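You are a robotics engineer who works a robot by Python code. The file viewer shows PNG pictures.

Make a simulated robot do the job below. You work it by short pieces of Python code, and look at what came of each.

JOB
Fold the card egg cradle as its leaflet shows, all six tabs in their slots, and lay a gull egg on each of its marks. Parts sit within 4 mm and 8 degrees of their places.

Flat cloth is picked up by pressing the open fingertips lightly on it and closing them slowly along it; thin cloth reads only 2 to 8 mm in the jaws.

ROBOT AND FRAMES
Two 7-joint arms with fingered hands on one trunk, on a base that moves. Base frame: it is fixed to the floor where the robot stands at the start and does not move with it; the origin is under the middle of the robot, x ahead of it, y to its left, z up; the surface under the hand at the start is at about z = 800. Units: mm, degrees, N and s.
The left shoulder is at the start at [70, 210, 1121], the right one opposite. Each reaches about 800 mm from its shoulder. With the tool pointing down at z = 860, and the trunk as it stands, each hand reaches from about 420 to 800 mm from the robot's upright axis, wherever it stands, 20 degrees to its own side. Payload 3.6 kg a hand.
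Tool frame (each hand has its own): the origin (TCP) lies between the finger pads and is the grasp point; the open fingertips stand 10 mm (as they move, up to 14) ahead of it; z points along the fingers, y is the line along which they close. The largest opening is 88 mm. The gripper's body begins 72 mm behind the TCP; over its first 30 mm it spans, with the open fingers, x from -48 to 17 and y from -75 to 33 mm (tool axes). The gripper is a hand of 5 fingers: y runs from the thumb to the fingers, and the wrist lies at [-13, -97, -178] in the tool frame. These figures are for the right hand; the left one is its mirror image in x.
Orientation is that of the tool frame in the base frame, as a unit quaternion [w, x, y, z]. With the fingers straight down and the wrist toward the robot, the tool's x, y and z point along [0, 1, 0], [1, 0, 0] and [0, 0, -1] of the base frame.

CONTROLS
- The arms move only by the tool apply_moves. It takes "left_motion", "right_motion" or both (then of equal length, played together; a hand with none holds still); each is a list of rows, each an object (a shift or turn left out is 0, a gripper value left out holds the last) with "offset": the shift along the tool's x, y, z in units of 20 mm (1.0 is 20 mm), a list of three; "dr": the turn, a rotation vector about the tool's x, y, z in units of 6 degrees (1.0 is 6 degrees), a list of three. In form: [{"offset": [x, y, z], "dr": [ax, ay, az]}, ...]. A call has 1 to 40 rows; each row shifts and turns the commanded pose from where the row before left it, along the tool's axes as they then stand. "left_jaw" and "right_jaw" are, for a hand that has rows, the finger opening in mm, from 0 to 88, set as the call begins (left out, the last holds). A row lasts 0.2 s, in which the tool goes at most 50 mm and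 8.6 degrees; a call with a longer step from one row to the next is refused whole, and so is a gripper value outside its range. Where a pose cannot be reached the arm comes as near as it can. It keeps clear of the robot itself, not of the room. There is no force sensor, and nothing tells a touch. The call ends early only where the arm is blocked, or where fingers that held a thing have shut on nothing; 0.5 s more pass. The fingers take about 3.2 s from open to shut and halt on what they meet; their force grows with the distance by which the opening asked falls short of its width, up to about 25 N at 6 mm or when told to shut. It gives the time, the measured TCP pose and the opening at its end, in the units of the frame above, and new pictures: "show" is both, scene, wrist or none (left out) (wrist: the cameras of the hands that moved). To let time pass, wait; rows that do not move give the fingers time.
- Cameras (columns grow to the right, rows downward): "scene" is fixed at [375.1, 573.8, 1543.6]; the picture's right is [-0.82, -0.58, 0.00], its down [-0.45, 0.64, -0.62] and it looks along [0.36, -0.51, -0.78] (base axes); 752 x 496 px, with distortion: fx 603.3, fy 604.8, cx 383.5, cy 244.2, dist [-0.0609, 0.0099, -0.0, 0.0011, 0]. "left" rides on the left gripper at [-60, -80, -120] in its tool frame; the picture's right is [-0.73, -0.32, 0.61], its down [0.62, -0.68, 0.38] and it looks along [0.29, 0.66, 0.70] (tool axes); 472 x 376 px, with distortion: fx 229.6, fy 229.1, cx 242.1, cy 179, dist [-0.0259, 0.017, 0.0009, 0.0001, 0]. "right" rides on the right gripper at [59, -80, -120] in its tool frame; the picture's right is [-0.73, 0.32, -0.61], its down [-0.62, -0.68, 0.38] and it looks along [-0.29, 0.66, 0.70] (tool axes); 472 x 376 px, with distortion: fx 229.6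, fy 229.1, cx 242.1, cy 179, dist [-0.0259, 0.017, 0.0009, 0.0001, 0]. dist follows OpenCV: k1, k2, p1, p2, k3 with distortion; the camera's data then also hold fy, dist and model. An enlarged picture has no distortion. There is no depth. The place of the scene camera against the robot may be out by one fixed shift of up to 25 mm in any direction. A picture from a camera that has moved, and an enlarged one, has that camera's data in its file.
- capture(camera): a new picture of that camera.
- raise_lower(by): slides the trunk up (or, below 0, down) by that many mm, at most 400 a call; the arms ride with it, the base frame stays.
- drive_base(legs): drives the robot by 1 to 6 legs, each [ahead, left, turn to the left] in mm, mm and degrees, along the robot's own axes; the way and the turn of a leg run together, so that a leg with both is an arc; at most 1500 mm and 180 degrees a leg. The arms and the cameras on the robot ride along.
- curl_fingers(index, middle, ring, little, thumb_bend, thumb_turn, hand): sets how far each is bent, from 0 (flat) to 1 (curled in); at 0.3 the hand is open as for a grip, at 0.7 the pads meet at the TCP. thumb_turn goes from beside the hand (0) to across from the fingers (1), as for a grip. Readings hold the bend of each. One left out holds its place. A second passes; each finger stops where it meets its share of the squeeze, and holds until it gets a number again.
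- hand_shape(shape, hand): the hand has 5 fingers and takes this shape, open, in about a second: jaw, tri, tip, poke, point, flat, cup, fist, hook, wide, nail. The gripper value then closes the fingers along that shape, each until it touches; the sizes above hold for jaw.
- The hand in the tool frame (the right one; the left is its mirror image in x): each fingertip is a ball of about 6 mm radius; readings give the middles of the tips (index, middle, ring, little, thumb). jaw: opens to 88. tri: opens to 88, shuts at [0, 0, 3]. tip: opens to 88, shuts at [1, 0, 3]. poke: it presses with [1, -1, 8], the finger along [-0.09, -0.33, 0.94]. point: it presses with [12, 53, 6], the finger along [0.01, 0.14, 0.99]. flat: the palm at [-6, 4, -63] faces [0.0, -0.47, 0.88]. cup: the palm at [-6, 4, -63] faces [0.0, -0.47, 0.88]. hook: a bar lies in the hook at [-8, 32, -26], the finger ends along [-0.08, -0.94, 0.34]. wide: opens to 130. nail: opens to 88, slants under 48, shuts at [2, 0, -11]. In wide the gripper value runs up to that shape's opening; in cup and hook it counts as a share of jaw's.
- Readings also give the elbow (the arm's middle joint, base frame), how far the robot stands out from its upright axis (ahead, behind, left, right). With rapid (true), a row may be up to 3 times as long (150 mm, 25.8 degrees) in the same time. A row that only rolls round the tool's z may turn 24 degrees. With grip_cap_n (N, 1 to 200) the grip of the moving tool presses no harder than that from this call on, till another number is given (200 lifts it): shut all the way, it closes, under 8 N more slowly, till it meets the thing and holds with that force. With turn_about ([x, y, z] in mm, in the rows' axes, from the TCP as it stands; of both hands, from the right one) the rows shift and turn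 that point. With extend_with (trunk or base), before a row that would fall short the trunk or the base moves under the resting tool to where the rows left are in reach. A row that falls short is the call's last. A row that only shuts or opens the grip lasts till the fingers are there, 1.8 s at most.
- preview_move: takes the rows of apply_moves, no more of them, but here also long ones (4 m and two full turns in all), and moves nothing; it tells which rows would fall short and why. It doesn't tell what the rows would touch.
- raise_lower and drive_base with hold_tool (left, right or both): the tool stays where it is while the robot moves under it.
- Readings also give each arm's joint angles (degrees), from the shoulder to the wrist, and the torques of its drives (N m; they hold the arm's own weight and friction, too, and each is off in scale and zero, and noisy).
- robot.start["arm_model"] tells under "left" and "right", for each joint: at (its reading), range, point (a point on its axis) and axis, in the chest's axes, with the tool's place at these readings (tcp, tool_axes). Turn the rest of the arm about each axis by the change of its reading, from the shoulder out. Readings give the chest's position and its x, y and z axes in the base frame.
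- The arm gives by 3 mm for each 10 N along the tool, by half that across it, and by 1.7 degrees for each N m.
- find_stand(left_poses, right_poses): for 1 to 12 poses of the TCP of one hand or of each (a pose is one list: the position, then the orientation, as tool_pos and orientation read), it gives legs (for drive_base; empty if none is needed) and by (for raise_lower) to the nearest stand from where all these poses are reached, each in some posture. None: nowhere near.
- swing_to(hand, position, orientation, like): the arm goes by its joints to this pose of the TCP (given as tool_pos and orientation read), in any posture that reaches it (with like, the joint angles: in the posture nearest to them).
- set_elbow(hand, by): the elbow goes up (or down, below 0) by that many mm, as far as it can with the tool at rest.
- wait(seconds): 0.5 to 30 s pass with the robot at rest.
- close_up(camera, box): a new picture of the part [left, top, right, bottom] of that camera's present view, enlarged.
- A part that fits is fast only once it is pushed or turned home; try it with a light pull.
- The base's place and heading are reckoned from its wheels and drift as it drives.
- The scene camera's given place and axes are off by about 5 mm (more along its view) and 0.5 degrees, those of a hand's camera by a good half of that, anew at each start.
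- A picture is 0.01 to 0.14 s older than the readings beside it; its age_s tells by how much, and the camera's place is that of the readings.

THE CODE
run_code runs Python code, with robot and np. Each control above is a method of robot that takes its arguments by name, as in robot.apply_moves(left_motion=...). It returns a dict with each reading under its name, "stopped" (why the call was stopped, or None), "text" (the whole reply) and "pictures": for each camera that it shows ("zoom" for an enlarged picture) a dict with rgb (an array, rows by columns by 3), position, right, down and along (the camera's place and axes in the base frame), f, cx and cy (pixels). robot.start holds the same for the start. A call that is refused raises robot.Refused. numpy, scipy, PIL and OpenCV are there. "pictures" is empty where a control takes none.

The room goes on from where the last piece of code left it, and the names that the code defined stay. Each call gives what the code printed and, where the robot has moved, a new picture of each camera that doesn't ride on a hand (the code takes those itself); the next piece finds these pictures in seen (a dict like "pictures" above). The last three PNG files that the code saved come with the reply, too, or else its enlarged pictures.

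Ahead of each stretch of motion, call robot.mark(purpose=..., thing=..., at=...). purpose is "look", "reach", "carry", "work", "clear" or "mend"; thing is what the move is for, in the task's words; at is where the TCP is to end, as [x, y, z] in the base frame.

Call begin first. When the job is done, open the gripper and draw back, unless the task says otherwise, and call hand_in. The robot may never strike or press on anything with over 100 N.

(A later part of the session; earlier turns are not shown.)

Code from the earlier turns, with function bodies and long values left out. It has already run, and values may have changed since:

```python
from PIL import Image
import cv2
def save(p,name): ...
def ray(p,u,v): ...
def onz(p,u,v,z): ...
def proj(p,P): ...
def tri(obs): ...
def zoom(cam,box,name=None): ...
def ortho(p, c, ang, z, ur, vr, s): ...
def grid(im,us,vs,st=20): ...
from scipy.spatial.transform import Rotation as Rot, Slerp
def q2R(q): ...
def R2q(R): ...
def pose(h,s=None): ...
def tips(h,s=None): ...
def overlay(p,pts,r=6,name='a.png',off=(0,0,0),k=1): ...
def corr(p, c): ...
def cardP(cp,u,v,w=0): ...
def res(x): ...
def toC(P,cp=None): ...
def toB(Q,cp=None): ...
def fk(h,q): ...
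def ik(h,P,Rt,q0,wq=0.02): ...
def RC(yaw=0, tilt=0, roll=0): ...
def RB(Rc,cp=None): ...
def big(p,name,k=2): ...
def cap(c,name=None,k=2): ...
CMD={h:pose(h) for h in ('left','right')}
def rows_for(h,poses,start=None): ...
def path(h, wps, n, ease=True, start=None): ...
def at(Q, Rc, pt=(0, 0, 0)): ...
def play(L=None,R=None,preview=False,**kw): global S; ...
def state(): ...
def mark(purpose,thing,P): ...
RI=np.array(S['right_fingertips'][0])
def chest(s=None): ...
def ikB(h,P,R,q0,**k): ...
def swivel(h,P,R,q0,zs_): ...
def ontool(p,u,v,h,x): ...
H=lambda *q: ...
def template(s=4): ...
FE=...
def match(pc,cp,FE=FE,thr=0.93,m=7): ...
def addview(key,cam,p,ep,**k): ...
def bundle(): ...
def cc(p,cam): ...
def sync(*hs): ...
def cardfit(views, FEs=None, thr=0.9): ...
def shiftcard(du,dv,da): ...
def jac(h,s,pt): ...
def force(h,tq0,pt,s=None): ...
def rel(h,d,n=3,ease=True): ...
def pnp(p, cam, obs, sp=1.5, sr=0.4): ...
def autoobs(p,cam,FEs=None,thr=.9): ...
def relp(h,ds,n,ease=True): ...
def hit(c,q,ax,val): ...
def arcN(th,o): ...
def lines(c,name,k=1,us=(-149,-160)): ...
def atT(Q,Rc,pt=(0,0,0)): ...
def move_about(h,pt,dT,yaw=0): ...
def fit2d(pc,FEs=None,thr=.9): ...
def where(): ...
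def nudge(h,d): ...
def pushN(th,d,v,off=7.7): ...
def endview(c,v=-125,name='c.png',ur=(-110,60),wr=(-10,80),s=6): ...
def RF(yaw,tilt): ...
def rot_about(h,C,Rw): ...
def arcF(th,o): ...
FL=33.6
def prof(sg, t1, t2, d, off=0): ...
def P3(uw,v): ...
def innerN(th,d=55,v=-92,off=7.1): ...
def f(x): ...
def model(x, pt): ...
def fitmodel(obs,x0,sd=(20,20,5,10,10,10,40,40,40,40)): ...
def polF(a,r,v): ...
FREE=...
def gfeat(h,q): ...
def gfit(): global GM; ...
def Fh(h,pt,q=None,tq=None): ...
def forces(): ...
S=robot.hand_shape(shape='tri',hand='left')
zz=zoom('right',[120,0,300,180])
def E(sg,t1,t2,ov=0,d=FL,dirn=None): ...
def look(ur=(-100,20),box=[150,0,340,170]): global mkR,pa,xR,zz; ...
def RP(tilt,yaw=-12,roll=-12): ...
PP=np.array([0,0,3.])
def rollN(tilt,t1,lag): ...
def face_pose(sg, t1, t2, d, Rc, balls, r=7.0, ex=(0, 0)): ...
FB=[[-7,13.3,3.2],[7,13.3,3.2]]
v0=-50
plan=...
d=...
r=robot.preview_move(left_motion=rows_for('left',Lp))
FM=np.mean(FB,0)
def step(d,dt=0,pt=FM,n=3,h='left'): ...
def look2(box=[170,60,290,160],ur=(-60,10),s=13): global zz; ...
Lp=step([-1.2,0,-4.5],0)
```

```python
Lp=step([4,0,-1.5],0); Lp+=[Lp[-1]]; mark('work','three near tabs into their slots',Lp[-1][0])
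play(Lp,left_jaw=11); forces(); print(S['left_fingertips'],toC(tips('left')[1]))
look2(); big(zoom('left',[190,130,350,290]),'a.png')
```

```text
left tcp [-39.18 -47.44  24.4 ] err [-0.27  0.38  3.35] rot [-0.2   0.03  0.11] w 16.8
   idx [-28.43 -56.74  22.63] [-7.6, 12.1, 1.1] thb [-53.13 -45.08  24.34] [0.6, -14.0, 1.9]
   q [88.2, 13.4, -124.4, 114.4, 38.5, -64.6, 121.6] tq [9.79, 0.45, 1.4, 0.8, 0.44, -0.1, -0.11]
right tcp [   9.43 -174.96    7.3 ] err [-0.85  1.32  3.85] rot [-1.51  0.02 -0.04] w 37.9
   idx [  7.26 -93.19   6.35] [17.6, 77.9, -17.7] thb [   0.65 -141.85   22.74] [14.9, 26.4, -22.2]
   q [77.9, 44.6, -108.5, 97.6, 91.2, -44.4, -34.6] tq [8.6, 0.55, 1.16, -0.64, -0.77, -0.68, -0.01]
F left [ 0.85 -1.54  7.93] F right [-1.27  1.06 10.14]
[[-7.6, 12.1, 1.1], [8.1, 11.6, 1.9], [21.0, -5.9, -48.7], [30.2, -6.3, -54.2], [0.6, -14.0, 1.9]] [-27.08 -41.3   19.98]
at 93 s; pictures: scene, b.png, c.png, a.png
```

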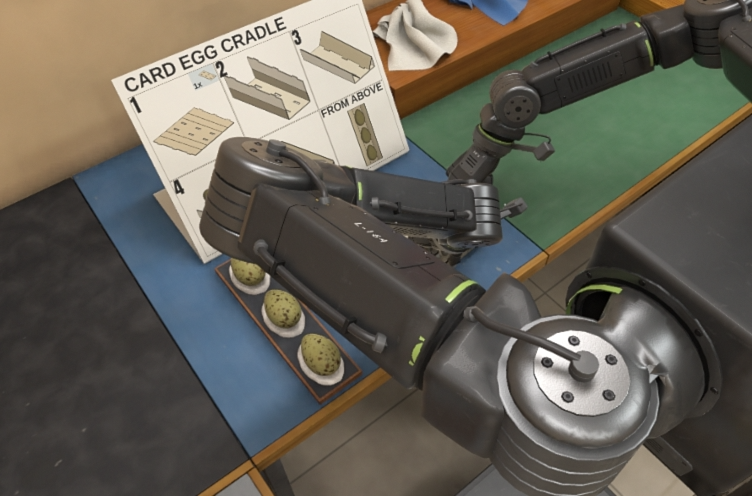

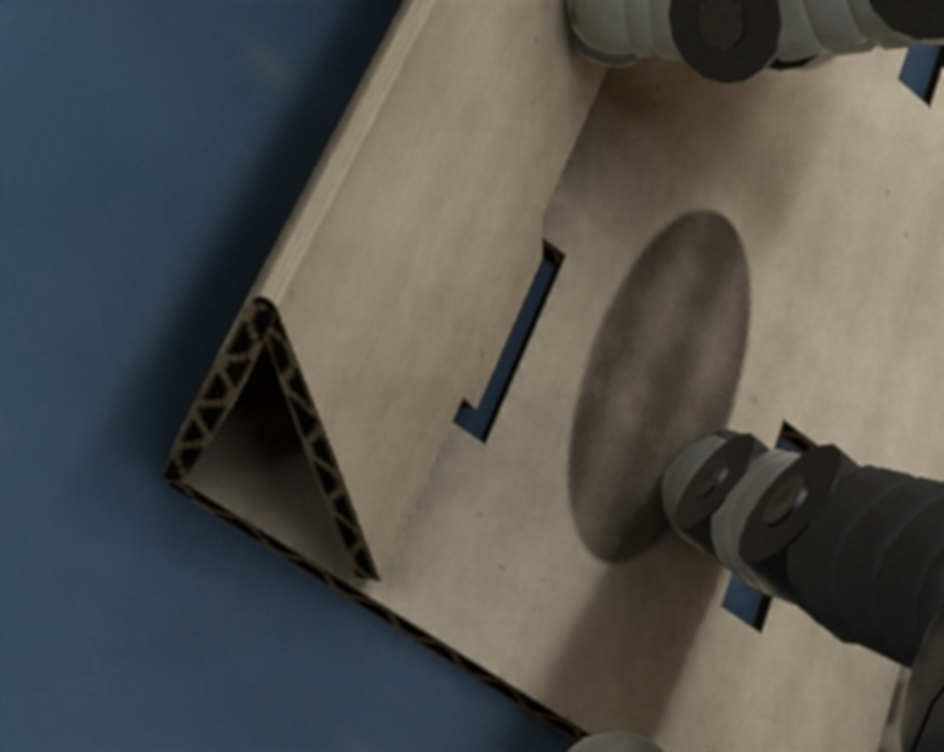

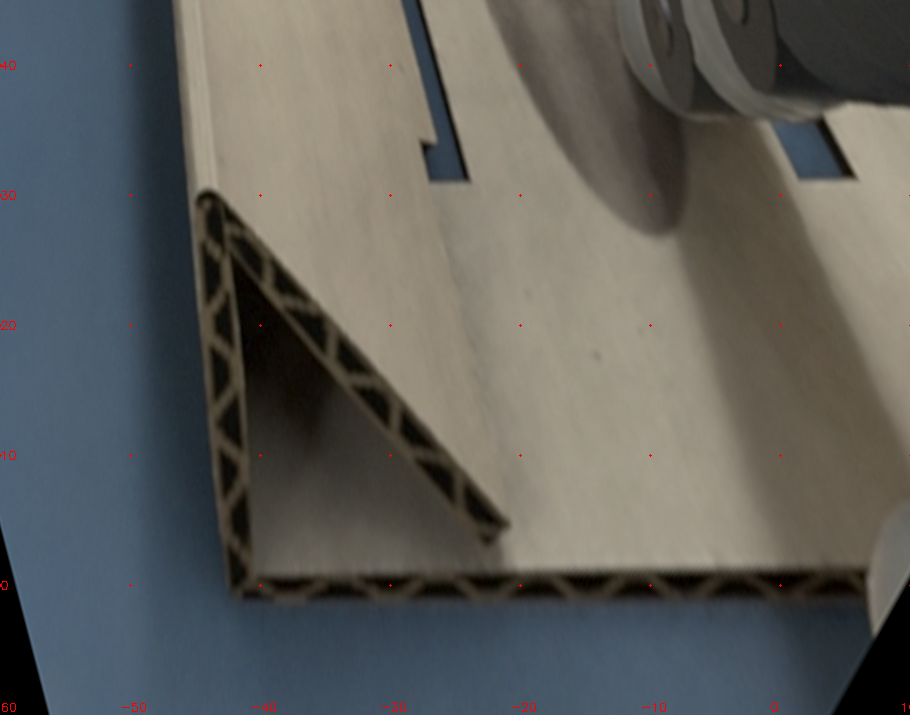

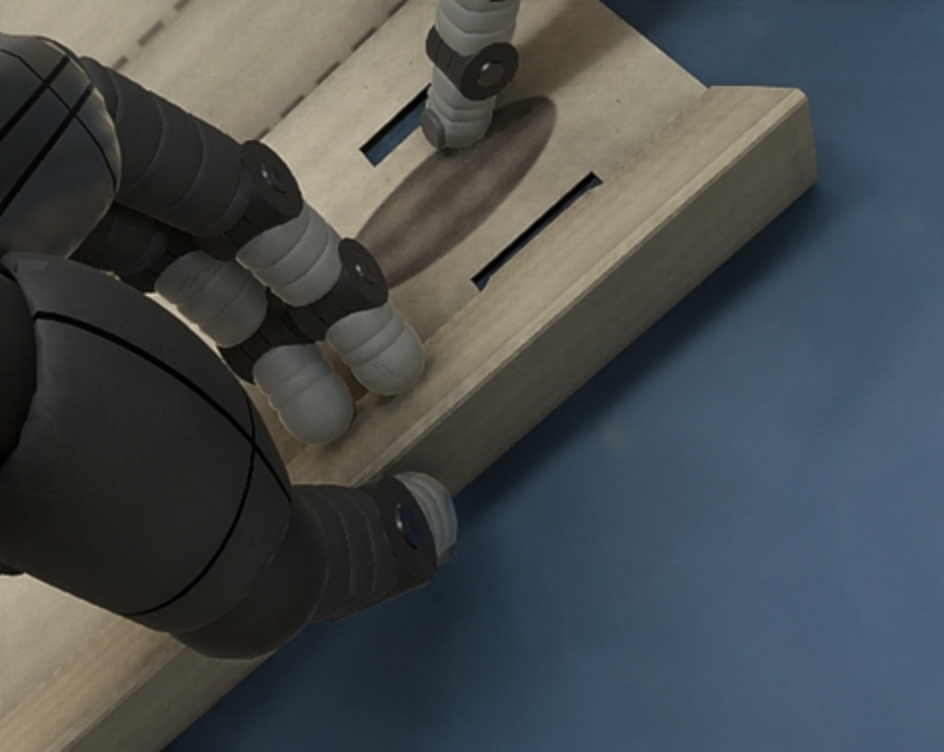

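```python
Lp=step([4,0,-0.5],0); mark('work','three near tabs into their slots',Lp[-1][0])
play(Lp); forces(); print(S['left_fingertips'],toC(tips('left')[1]))
look2(); big(zoom('right',[200,0,310,85]),'a.png')
```

```text
left tcp [-35.93 -48.26  22.5 ] err [-1.02 -0.44  1.95] rot [ 0.03 -0.08  0.17] w 16.1
   idx [-26.95 -56.42  20.04] [-6.6, 10.3, 1.9] thb [-50.59 -46.87  21.99] [-0.4, -14.5, 2.6]
   q [88.1, 13.4, -124.3, 113.5, 38.9, -63.8, 120.9] tq [11.13, 1.0, 1.89, -1.07, -0.41, -0.55, 0.0]
right tcp [   9.07 -175.15    7.8 ] err [-1.22  1.14  4.35] rot [-1.39 -0.   -0.02] w 37.9
   idx [  6.92 -93.38   6.67] [17.6, 77.9, -17.7] thb [   0.29 -142.     23.16] [14.9, 26.4, -22.2]
   q [77.9, 44.5, -108.5, 97.4, 91.2, -44.5, -34.7] tq [8.17, 0.62, 1.3, -0.74, -0.71, -0.68, 0.0]
F left [-4.36  0.12  8.9 ] F right [-1.21  0.92 10.19]
[[-6.6, 10.3, 1.9], [6.7, 9.2, 2.0], [21.3, -4.7, -51.1], [30.8, -6.0, -54.7], [-0.4, -14.5, 2.6]] [-26.38 -43.18  18.43]
at 94 s; pictures: scene, b.png, c.png, a.png
```

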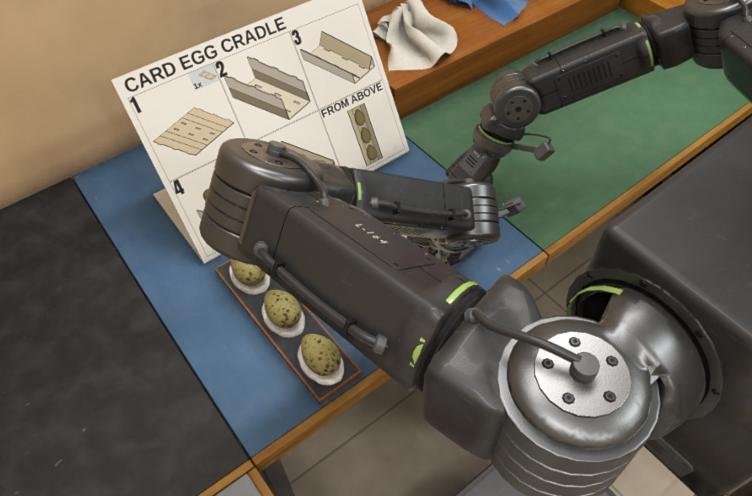

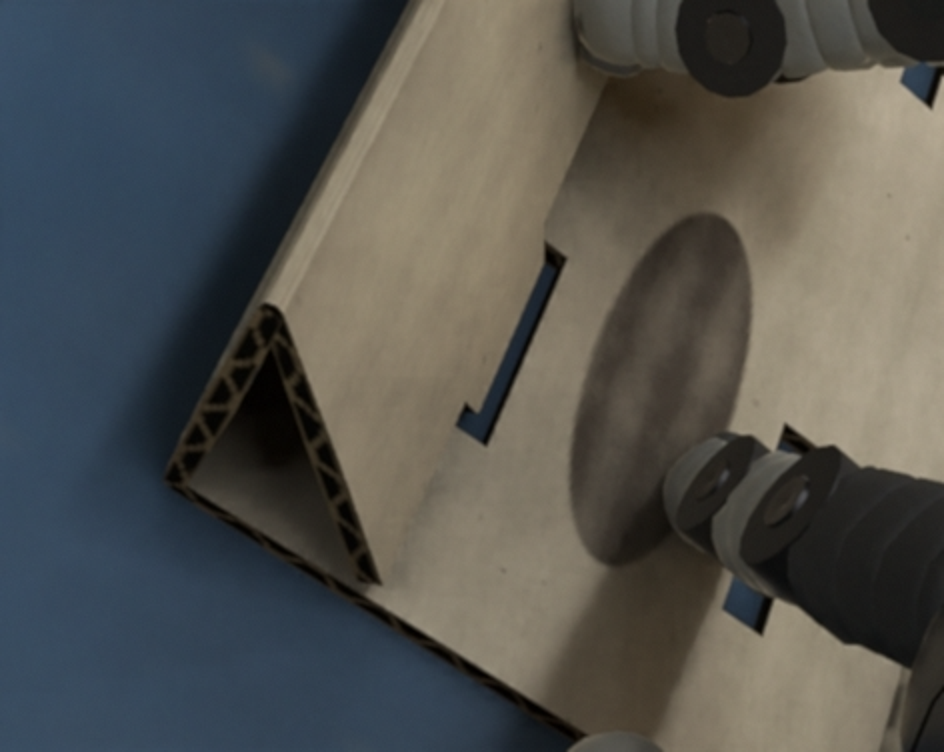

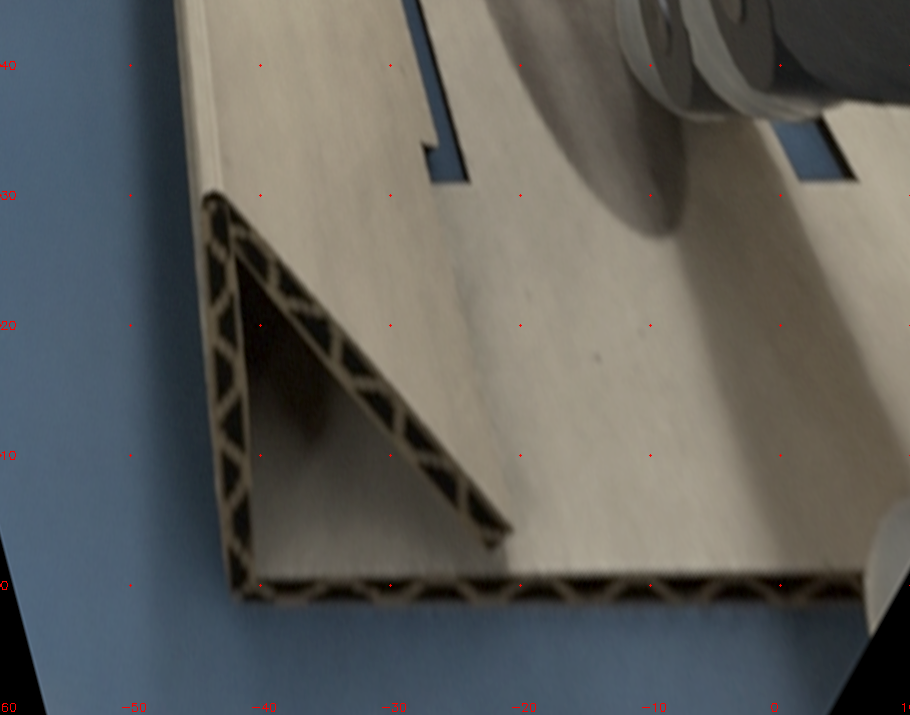

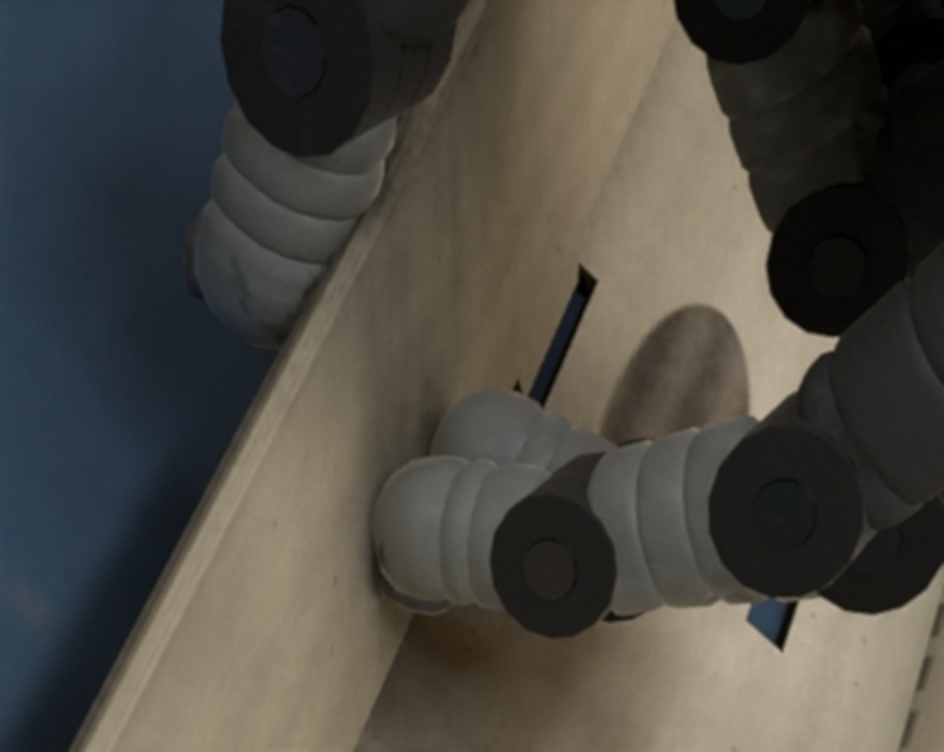

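```python
Lp=step([-0.5,0,5],0,n=4); mark('clear','near side of the cradle',Lp[-1][0])
play(Lp,left_jaw=22); forces(); print(S['left_fingertips'],toC(tips('left')[1]))
look2(); big(zoom('right',[200,0,310,85]),'a.png')
```

```text
left tcp [-36.41 -48.88  23.7 ] err [-1.   -1.06 -1.85] rot [ 0.12 -0.02  0.16] w 21.6
   idx [-25.65 -57.99  21.13] [-7.3, 12.2, 1.8] thb [-54.41 -48.16  24.12] [-1.6, -17.8, 2.3]
   q [88.2, 13.4, -124.1, 113.9, 39.2, -64.2, 120.9] tq [13.57, 0.04, 4.06, 1.19, -0.34, -0.12, 0.0]
right tcp [   9.17 -174.71    7.9 ] err [-1.11  1.57  4.45] rot [-1.51  0.02 -0.04] w 37.9
   idx [  7.   -92.95   6.95] [17.6, 77.9, -17.7] thb [   0.39 -141.6    23.34] [14.9, 26.4, -22.2]
   q [77.9, 44.6, -108.5, 97.6, 91.2, -44.4, -34.6] tq [7.9, 0.91, 1.4, -0.52, -0.77, -0.58, 0.04]
F left [ 0.59 -1.12 -1.57] F right [-1.6   0.49 10.62]
[[-7.3, 12.2, 1.8], [7.3, 13.4, 1.0], [21.2, -6.1, -50.3], [30.8, -6.0, -54.7], [-1.6, -17.8, 2.3]] [-22.52 -43.7   19.95]
at 96 s; pictures: scene, b.png, c.png, a.png
```

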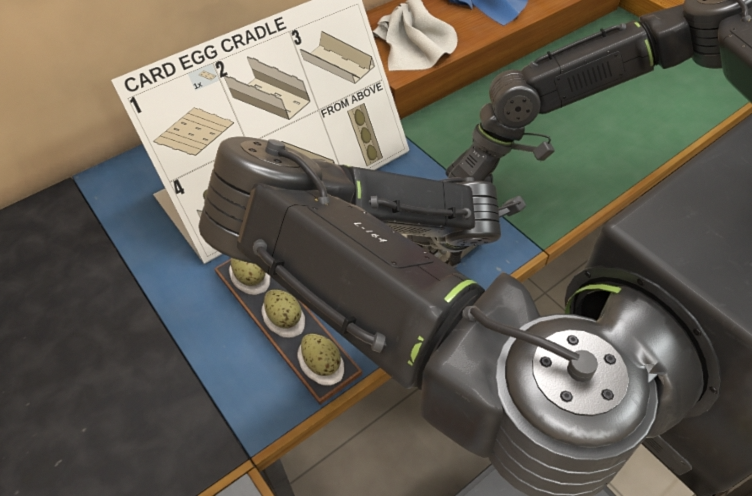

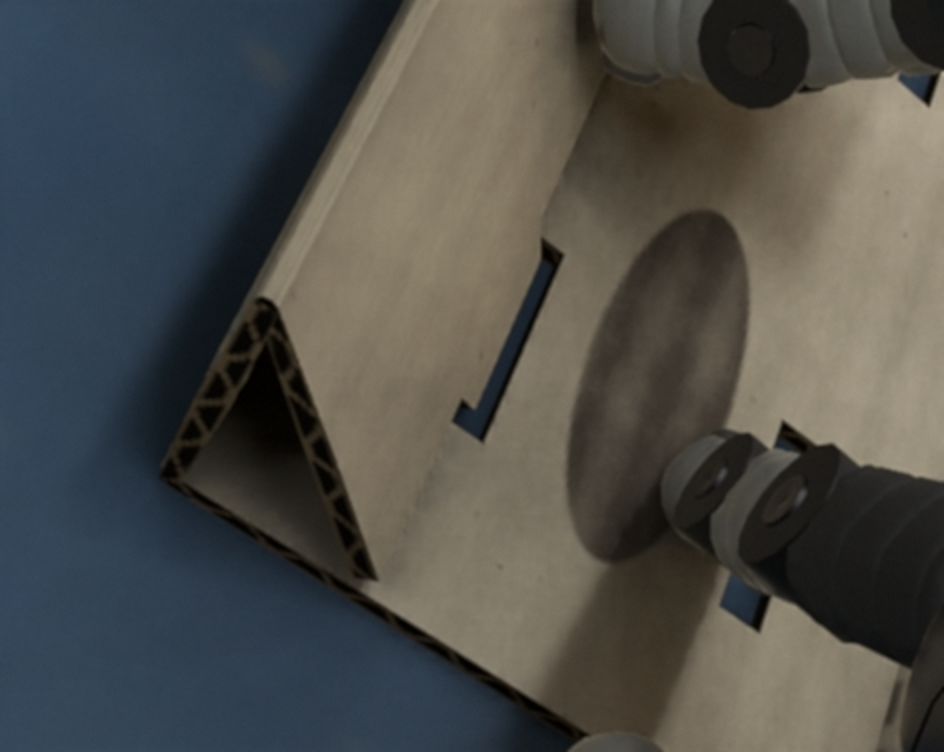

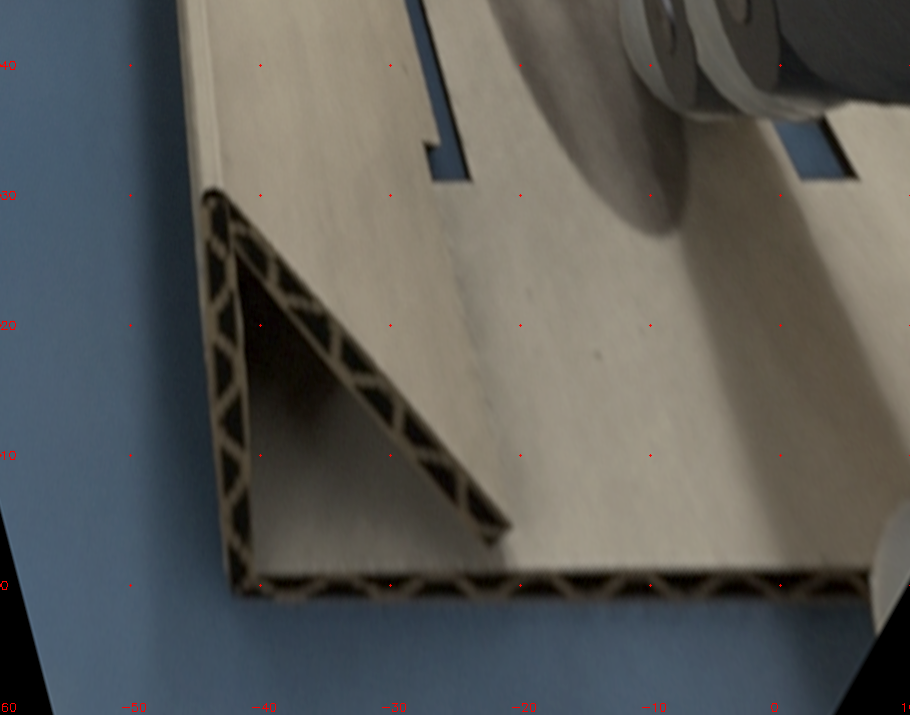

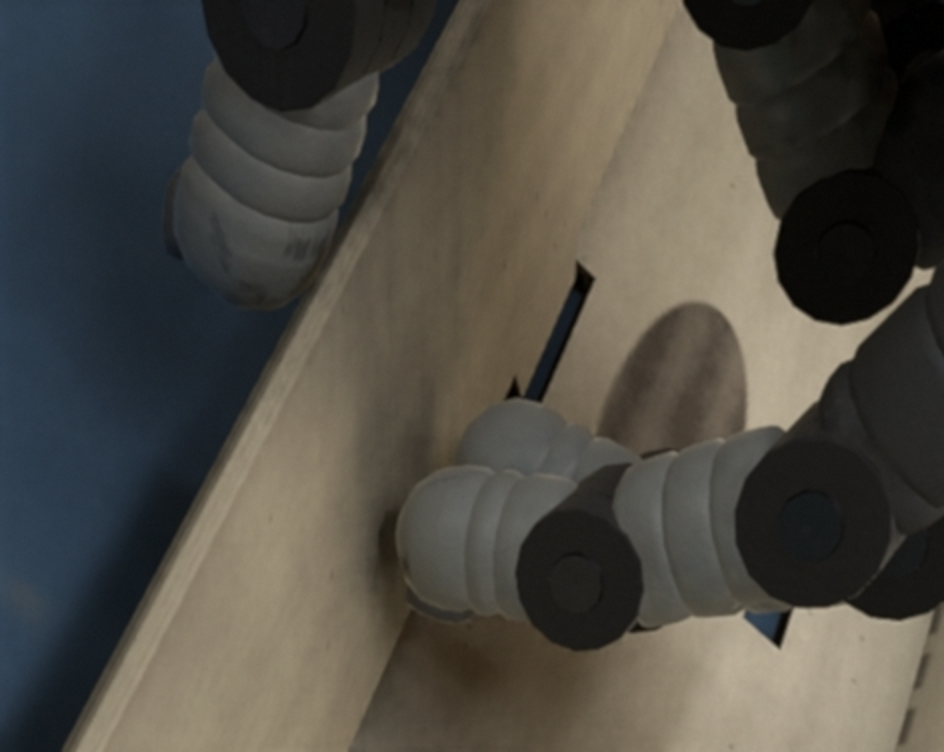

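```python
pl=cap('left','a.png'); pr=cap('right','b.png')
WL=30.2
def wire(c,sg,t1,t2,name,k=2,im=None):
    if im is None: im=cv2.resize(np.ascontiguousarray(c['rgb']),None,fx=k,fy=k,interpolation=cv2.INTER_CUBIC)
    for pts in ([P3(prof(sg,t1,t2,FL,1.1),v) for v in np.linspace(-125,125,12)],[P3(prof(sg,t1,t2,0,1.1),v) for v in np.linspace(-125,125,12)],[P3([sg*41.4,2],v) for v in np.linspace(-125,125,12)]):
        for q in (proj(c,toB(pts))+.5)*k-.5: cv2.circle(im,(int(round(q[0])),int(round(q[1]))),2,(255,0,0),-1)
    if name: Image.fromarray(im).save(name)
    return im
wire(cc(pl,'left'),1,57,3,'a.png'); wire(cc(pr,'right'),1,57,3,'b.png')
v0=-45
for t,y,ro,e in ((10,-10,-14,E(1,57,3,d=15)),(-20,-10,-14,E(1,55,38,d=15)),(-50,-10,-14,E(1,52,70,d=15)),(-50,-8,-22,E(1,52,70,d=15))):
    Rc=RP(t,y,ro); print(t,y,ro,swivel('left',*at(e,Rc,PP),S['left_joint angles'],[350,280,220,160]))
    print('   ',{n:(e+Rc@(np.array(p)-PP)).round(0) for n,p in dict(cam=(-66,-93,-134),ring=(13,-55,-122),wrist=(13,-97,-178),thb=(0,-42,-62),heel=(0,-50,-90),little=(42,5,-28)).items()})
```

```text
10 -10 -14 [(350, array([  84.,   23., -113.,   97.,   51.,  -48.,   95.])), (280, array([ 67.,  26., -91.,  97.,  45., -60.,  81.])), (220, array([ 52.,  24., -71.,  97.,  38., -69.,  69.])), (160, array([ 36.,  15., -50.,  97.,  27., -79.,  53.]))]
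    {'cam': array([ -4., -59., 203.]), 'ring': array([ 40.,   7., 164.]), 'wrist': array([ 11.,  27., 224.]), 'thb': array([ 39., -22., 108.]), 'heel': array([ 37., -14., 136.]), 'little': array([83.,  2., 57.])}
-20 -10 -14 [(350, array([  85.,   18., -128.,  109.,    4.,  -67.,  129.])), (280, array([  68.,   26., -108.,  109.,   -0.,  -68.,  110.])), (220, array([ 52.,  28., -90., 109.,  -4., -67.,  93.])), (160, array([ 34.,  25., -69., 109.,  -8., -65.,  74.]))]
    {'cam': array([-83., -59., 147.]), 'ring': array([-26.,   7., 136.]), 'wrist': array([-81.,  27., 173.]), 'thb': array([  1., -22.,  87.]), 'heel': array([-15., -14., 110.]), 'little': array([64.,  2., 64.])}
-50 -10 -14 [(350, array([  87.,  -10., -157.,  102.,   -2., -100.,  158.])), (280, array([  72.,   12., -134.,  102.,  -27.,  -93.,  131.])), (220, array([  56.,   22., -113.,  102.,  -41.,  -82.,  115.])), (160, array([ 36.,  26., -89., 102., -53., -68., 101.]))]
    {'cam': array([-124.,  -59.,   59.]), 'ring': array([-68.,   7.,  78.]), 'wrist': array([-135.,   27.,   83.]), 'thb': array([-21., -22.,  48.]), 'heel': array([-46., -14.,  61.]), 'little': array([46.,  2., 60.])}
-50 -8 -22 [(350, array([  87.,   -8., -160.,  102.,   -9.,  -99.,  166.])), (280, array([  72.,   15., -134.,  102.,  -34.,  -88.,  138.])), (220, array([  55.,   26., -112.,  102.,  -47.,  -75.,  123.])), (160, array([ 34.,  29., -86., 102., -57., -59., 110.]))]
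    {'cam': array([-124.,  -42.,   63.]), 'ring': array([-62.,  21.,  73.]), 'wrist': array([-127.,   48.,   77.]), 'thb': array([-18., -15.,  47.]), 'heel': array([-42.,  -4.,  59.]), 'little': array([50.,  4., 55.])}
at 96 s; pictures: a.png, b.png
```

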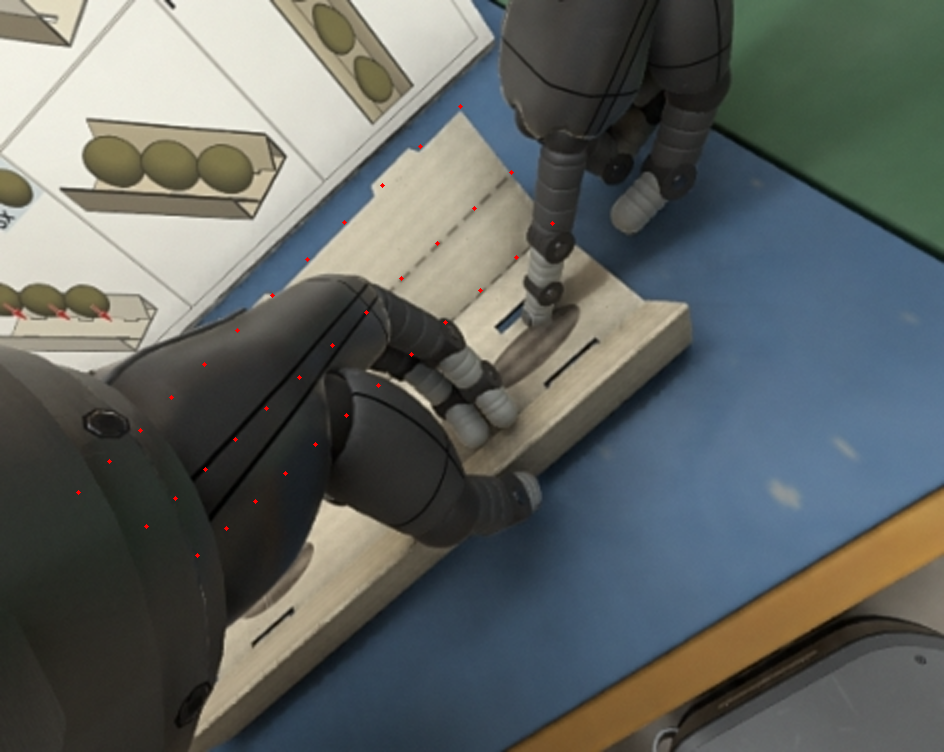

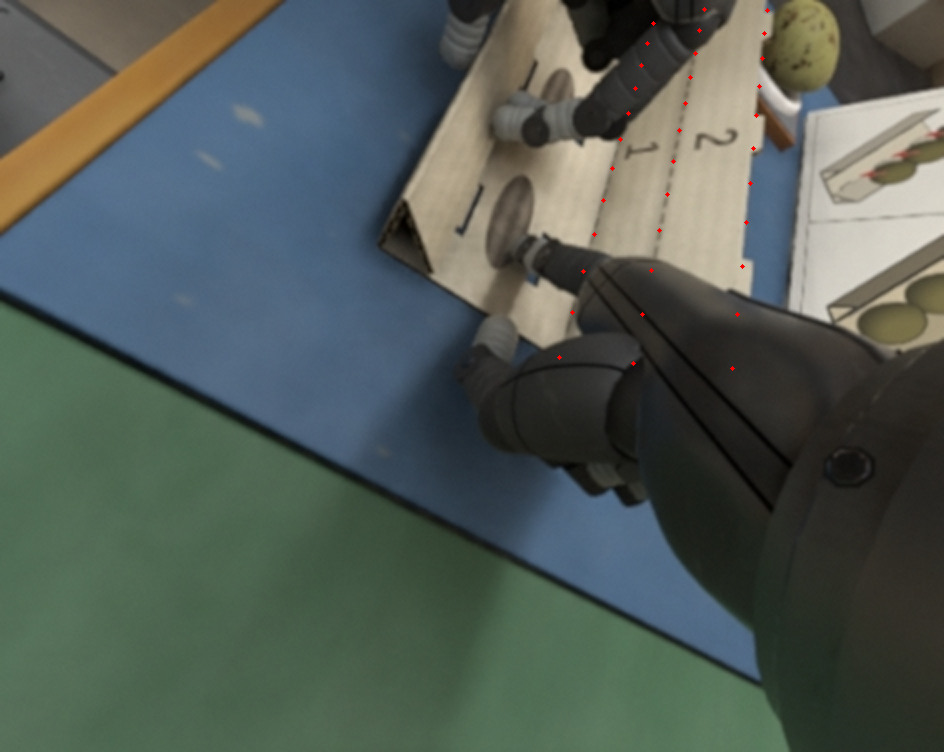

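```python
nudge('left',[-.7,-.5,-.8])
Lp=path('left',[at([-33,-47,46],RP(6,-8,-7),PP),at([25,-46,68],RP(8,-9,-12),PP),at([72,v0,69],RP(10,-9,-16),PP),at([70,v0,40],RP(10,-9,-16),PP)],12)
Rr_=RC(88,15)
Rp=path('right',[at([8,-88,13],Rr_,RI),at([-7,-89,15],Rr_,RI),at([-10,-91,7],Rr_,RI),at([-13,-95,1],Rr_,RI)],12)
mark('reach','far flap of the card',Lp[-1][0])
S=robot.curl_fingers(index=0.02,hand='right')
play(Lp,Rp,left_jaw=32)
S=robot.curl_fingers(index=0.25,hand='right'); state(); forces(); print(S['left_fingertips'])
pl=cap('left','a.png'); pr=cap('right','b.png')
FL2=FE[:3]+FE[-3:]
pa=zoom('right',[220,0,360,150]); mkR,xR=pnp(pa,'right',autoobs(pa,'right',FL2))
pb=zoom('left',[200,170,440,376]); mkL,xL=pnp(pb,'left',autoobs(pb,'left',FL2))
```

```text
left tcp [ 70.16 -41.75  43.2 ] err [-0.47  2.43  0.38] rot [-0.09  0.47  0.25] w 31.8
   idx [ 89.84 -52.97  38.1 ] [-7.1, 21.8, 3.7] thb [ 47.72 -39.08  44.09] [-0.1, -22.4, 3.1]
   q [90.8, 20.2, -122.0, 97.4, 51.0, -41.1, 103.8] tq [14.75, -0.65, 4.76, -0.28, -0.26, 0.17, 0.01]
right tcp [  -5.34 -175.76    5.6 ] err [-0.01  0.58  2.15] rot [-0.75  0.11  0.48] w 41.3
   idx [-10.74 -90.61   6.13] [9.1, 82.1, -21.4] thb [ -18.88 -144.09   20.62] [14.9, 26.4, -22.2]
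   q [78.8, 45.1, -109.9, 99.9, 92.8, -46.1, -42.4] tq [9.75, 0.34, 2.78, 1.19, -0.18, -0.48, 0.01]
left tcp [ 70.14 -41.65  43.1 ] err [-0.49  2.53  0.28] rot [-0.09  0.47  0.25] w 31.8
   idx [ 89.82 -52.88  38.  ] [-7.1, 21.8, 3.7] thb [ 47.7  -38.98  43.99] [-0.1, -22.4, 3.1]
   q [90.7, 20.2, -122.0, 97.4, 51.1, -41.0, 103.7] tq [14.78, -0.14, 4.85, 0.05, -0.37, 0.18, 0.02]
right tcp [  -4.33 -175.23    5.1 ] err [1.   1.11 1.65] rot [-0.88 -0.02  0.27] w 41.3
   idx [-10.42 -90.89   5.9 ] [9.4, 81.3, -21.3] thb [ -18.02 -143.65   20.16] [14.9, 26.4, -22.2]
   q [78.7, 45.1, -109.7, 99.7, 93.1, -46.1, -42.9] tq [8.46, 0.32, 2.63, 0.51, -0.34, -0.43, -0.03]
F left [ 0.03 -0.36 -0.96] F right [0.29 0.35 6.54]
[[-7.1, 21.8, 3.7], [7.1, 21.6, 3.2], [20.7, -6.0, -47.5], [31.0, -6.2, -51.8], [-0.1, -22.4, 3.1]]
right cam [-0.14  0.11  0.1  -0.08  0.12 -0.05] card [0.34 4.37 2.31] n 4 max 0.4
left cam [ 0.   -0.11 -0.09  0.02  0.01  0.01] card [-1.04  2.88  2.3 ] n 2 max 0.0
at 102 s; pictures: scene, a.png, b.png
```

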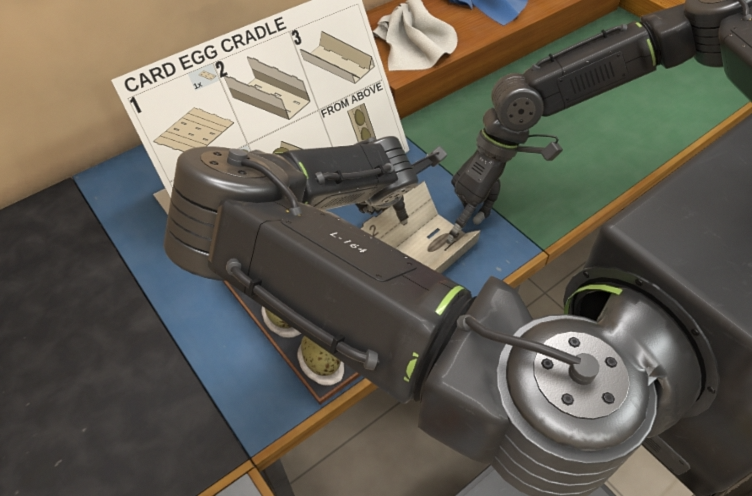

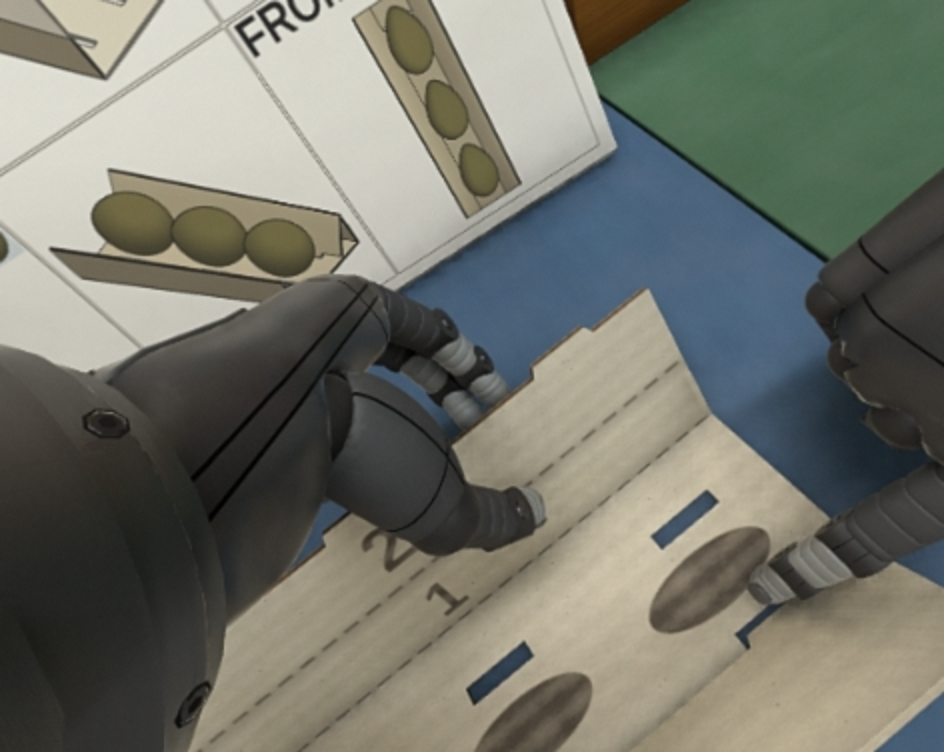

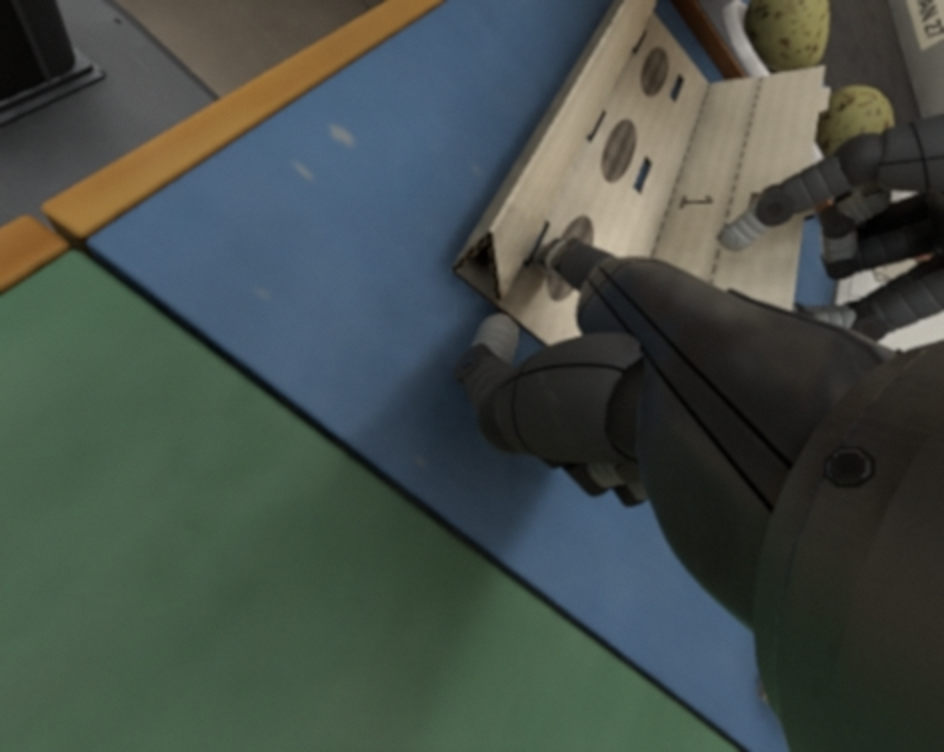

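```python
FREE.append((S['left_joint angles'],S['left_joint torques'])); gfit()
shiftcard(-.4,3.6,2.3); where(); nudge('left',[-.3,1.6,.2]); v0=-49
def rollF(tilt,t1,lag,b): return at(E(1,t1,90-tilt-lag-t1,d=14.5)+b*np.array([3.5,0,-2.5]),RP(tilt,-10,-16),PP)
Lp=path('left',[at(E(1,59,4,d=14),RP(9,-10,-16),PP)],3); Lp+=[Lp[-1]]*4
A=[rollF(*a) for a in ((5,60,16,.4),(-2,58,18,.7),(-10,55,19,1),(-18,53,19,1),(-25,51,19,1),(-29,50,19,1))]
B=[rollF(*a) for a in ((-33,49,19,1),(-39,48,19,1),(-45,47,19,1),(-49,47,19,1),(-51,47,19,1))]
r=robot.preview_move(left_motion=rows_for('left',Lp+A+B)); print(r['text'][:400])
r=robot.preview_move(left_motion=rows_for('left',Lp+A))
if r['text'].startswith('every'):
    Rp=rel('right',[-3,-1,-1.5],4); Rp+=[Rp[-1]]*(len(Lp+A)-4)
    mark('work','far flap of the card',A[-1][0])
    play(Lp+A,Rp,left_jaw=0); forces(); print(S['left_fingertips'],toC(S['left_elbow']))
    pl=cap('left','a.png'); pr=cap('right','b.png')
```

```text
[23.46  9.08  6.83  0.46  1.1  -0.28 -0.58  0.23 -0.1   0.    0.03] [0.42 0.37 0.16 0.17 0.04 0.03 0.03]
card in table frame [-42.41  -9.07   0.  ] 7.007410991247415
every row is in reach
left fingertips at the last pose, as now bent (base frame): [[704.0, 29.0, 850.0], [710.0, 41.0, 848.0], [668.0, 81.0, 859.0], [669.0, 92.0, 861.0], [681.0, 47.0, 815.0]]
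left tcp [ 58.28 -50.21  42.1 ] err [-2.84 -2.02  3.69] rot [ 0.51 -0.19  0.02] w 0.3
   idx [ 64.39 -56.71  43.73] [-4.7, 7.2, 2.9] thb [ 54.54 -50.99  38.48] [-1.2, -4.8, 1.8]
   q [76.4, 19.7, -123.3, 108.5, -7.9, -75.1, 126.8] tq [11.26, 1.4, 2.37, -1.07, -0.19, -0.49, -0.07]
right tcp [ -15.42 -178.8     4.5 ] err [-0.27  1.8   2.55] rot [-1.02 -0.2   0.52] w 41.8
   idx [-13.78 -93.76   6.01] [5.4, 82.0, -22.0] thb [ -27.79 -146.68   19.58] [14.9, 26.4, -22.2]
   q [78.4, 45.4, -109.9, 100.1, 92.6, -45.7, -42.5] tq [7.66, 0.5, 1.14, 1.41, -0.17, -0.7, -0.05]
F left [-6.06  0.5   6.86] F right [ 2.12 -0.37  7.87]
[[-4.7, 7.2, 2.9], [8.1, 1.9, 3.9], [21.4, -5.2, -53.8], [31.1, -6.1, -59.1], [-1.2, -4.8, 1.8]] [-50.29 272.21 306.2 ]
at 105 s; pictures: scene, a.png, b.png
```

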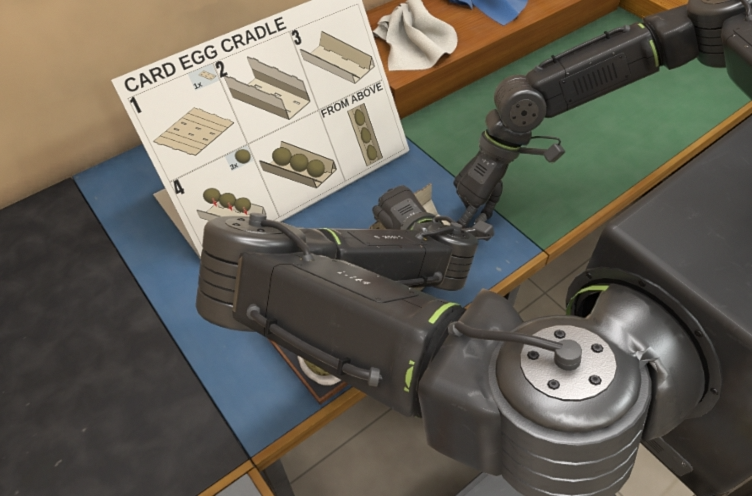

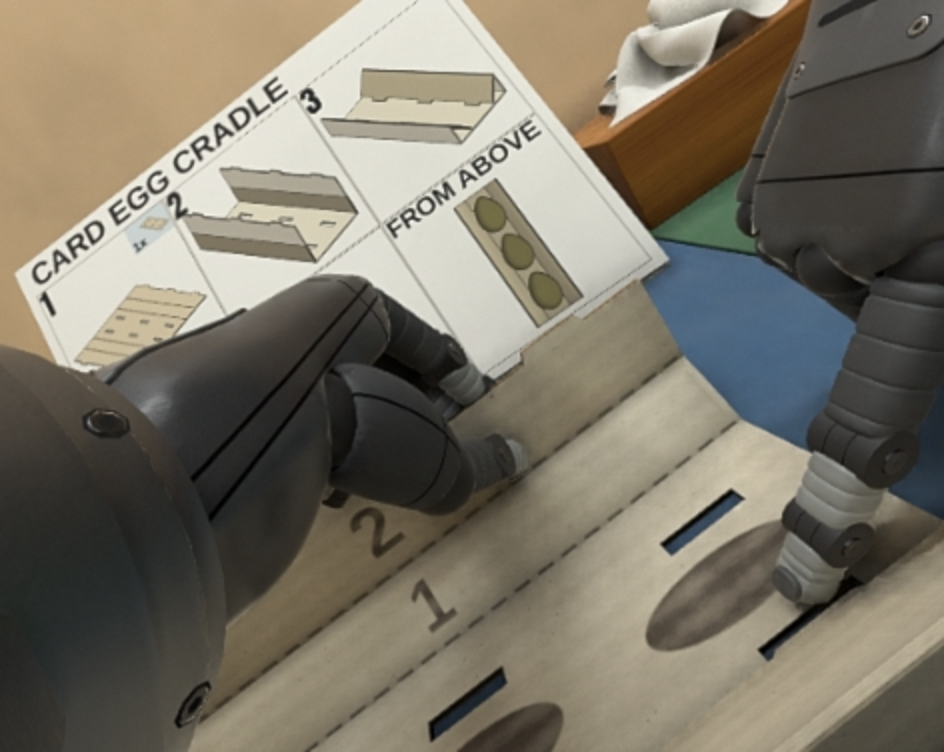

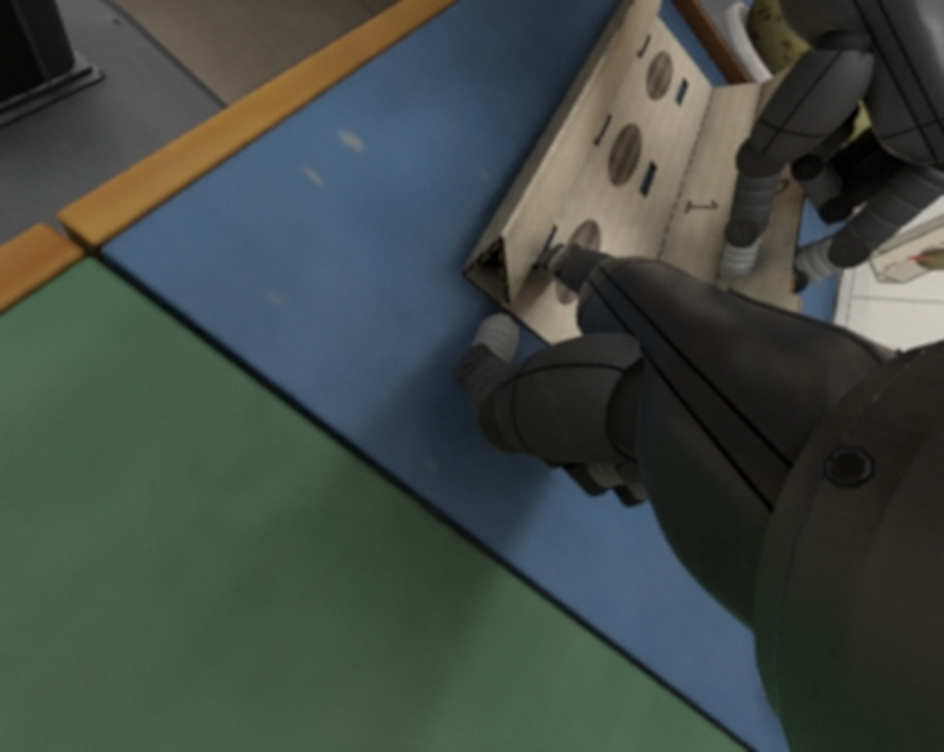

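```python
c=cc(pl,'left'); pts=[hit(c,H(*q),1,-125) for q in ((741,418),(684,355),(643,280))]; print(pts,[np.degrees(np.arctan2(*(b-a)[[2,0]])) for a,b in zip(pts,pts[1:])])
r=robot.preview_move(left_motion=rows_for('left',B)); print(r['text'][:100])
if r['text'].startswith('every'):
    mark('work','far flap of the card',B[-1][0])
    play(B); forces(); print(S['left_fingertips'],toC(S['left_elbow']))
    pl=cap('left','a.png'); pr=cap('right','b.png')
```

```text
[array([  44.87, -125.  ,   -1.72]), array([  61.17, -125.  ,   22.37]), array([  61.59, -125.  ,   56.24])] [np.float64(55.908532058838205), np.float64(89.29027301468525)]
every row is in reach
left fingertips at the last pose, as now bent (base frame): [[696.0, 35.0, 838
left tcp [ 54.35 -51.52  38.6 ] err [-1.91 -3.33  3.89] rot [-0.21 -0.25  0.2 ] w 0.3
   idx [ 60.06 -59.1   42.96] [-5.5, 8.2, 3.4] thb [ 52.42 -50.83  34.57] [0.2, -4.4, 1.0]
   q [53.3, 22.5, -110.4, 100.8, -44.1, -81.0, 114.9] tq [6.33, 1.52, 1.0, 0.41, 1.17, -0.19, -0.17]
right tcp [ -15.29 -178.98    4.4 ] err [-0.14  1.62  2.45] rot [-1.02 -0.2   0.52] w 42.3
   idx [-12.8  -93.4    5.87] [4.6, 82.6, -22.1] thb [ -27.66 -146.86   19.48] [14.9, 26.4, -22.2]
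   q [78.4, 45.4, -109.9, 100.1, 92.5, -45.6, -42.4] tq [7.83, 0.42, 1.53, 1.02, -0.28, -0.93, -0.04]
F left [-0.93 -2.88  9.54] F right [2.22 0.99 7.06]
[[-5.5, 8.2, 3.4], [7.5, 2.8, 3.9], [20.8, -4.4, -54.4], [30.6, -4.9, -58.2], [0.2, -4.4, 1.0]] [-103.45  291.65  210.8 ]
at 107 s; pictures: scene, a.png, b.png
```

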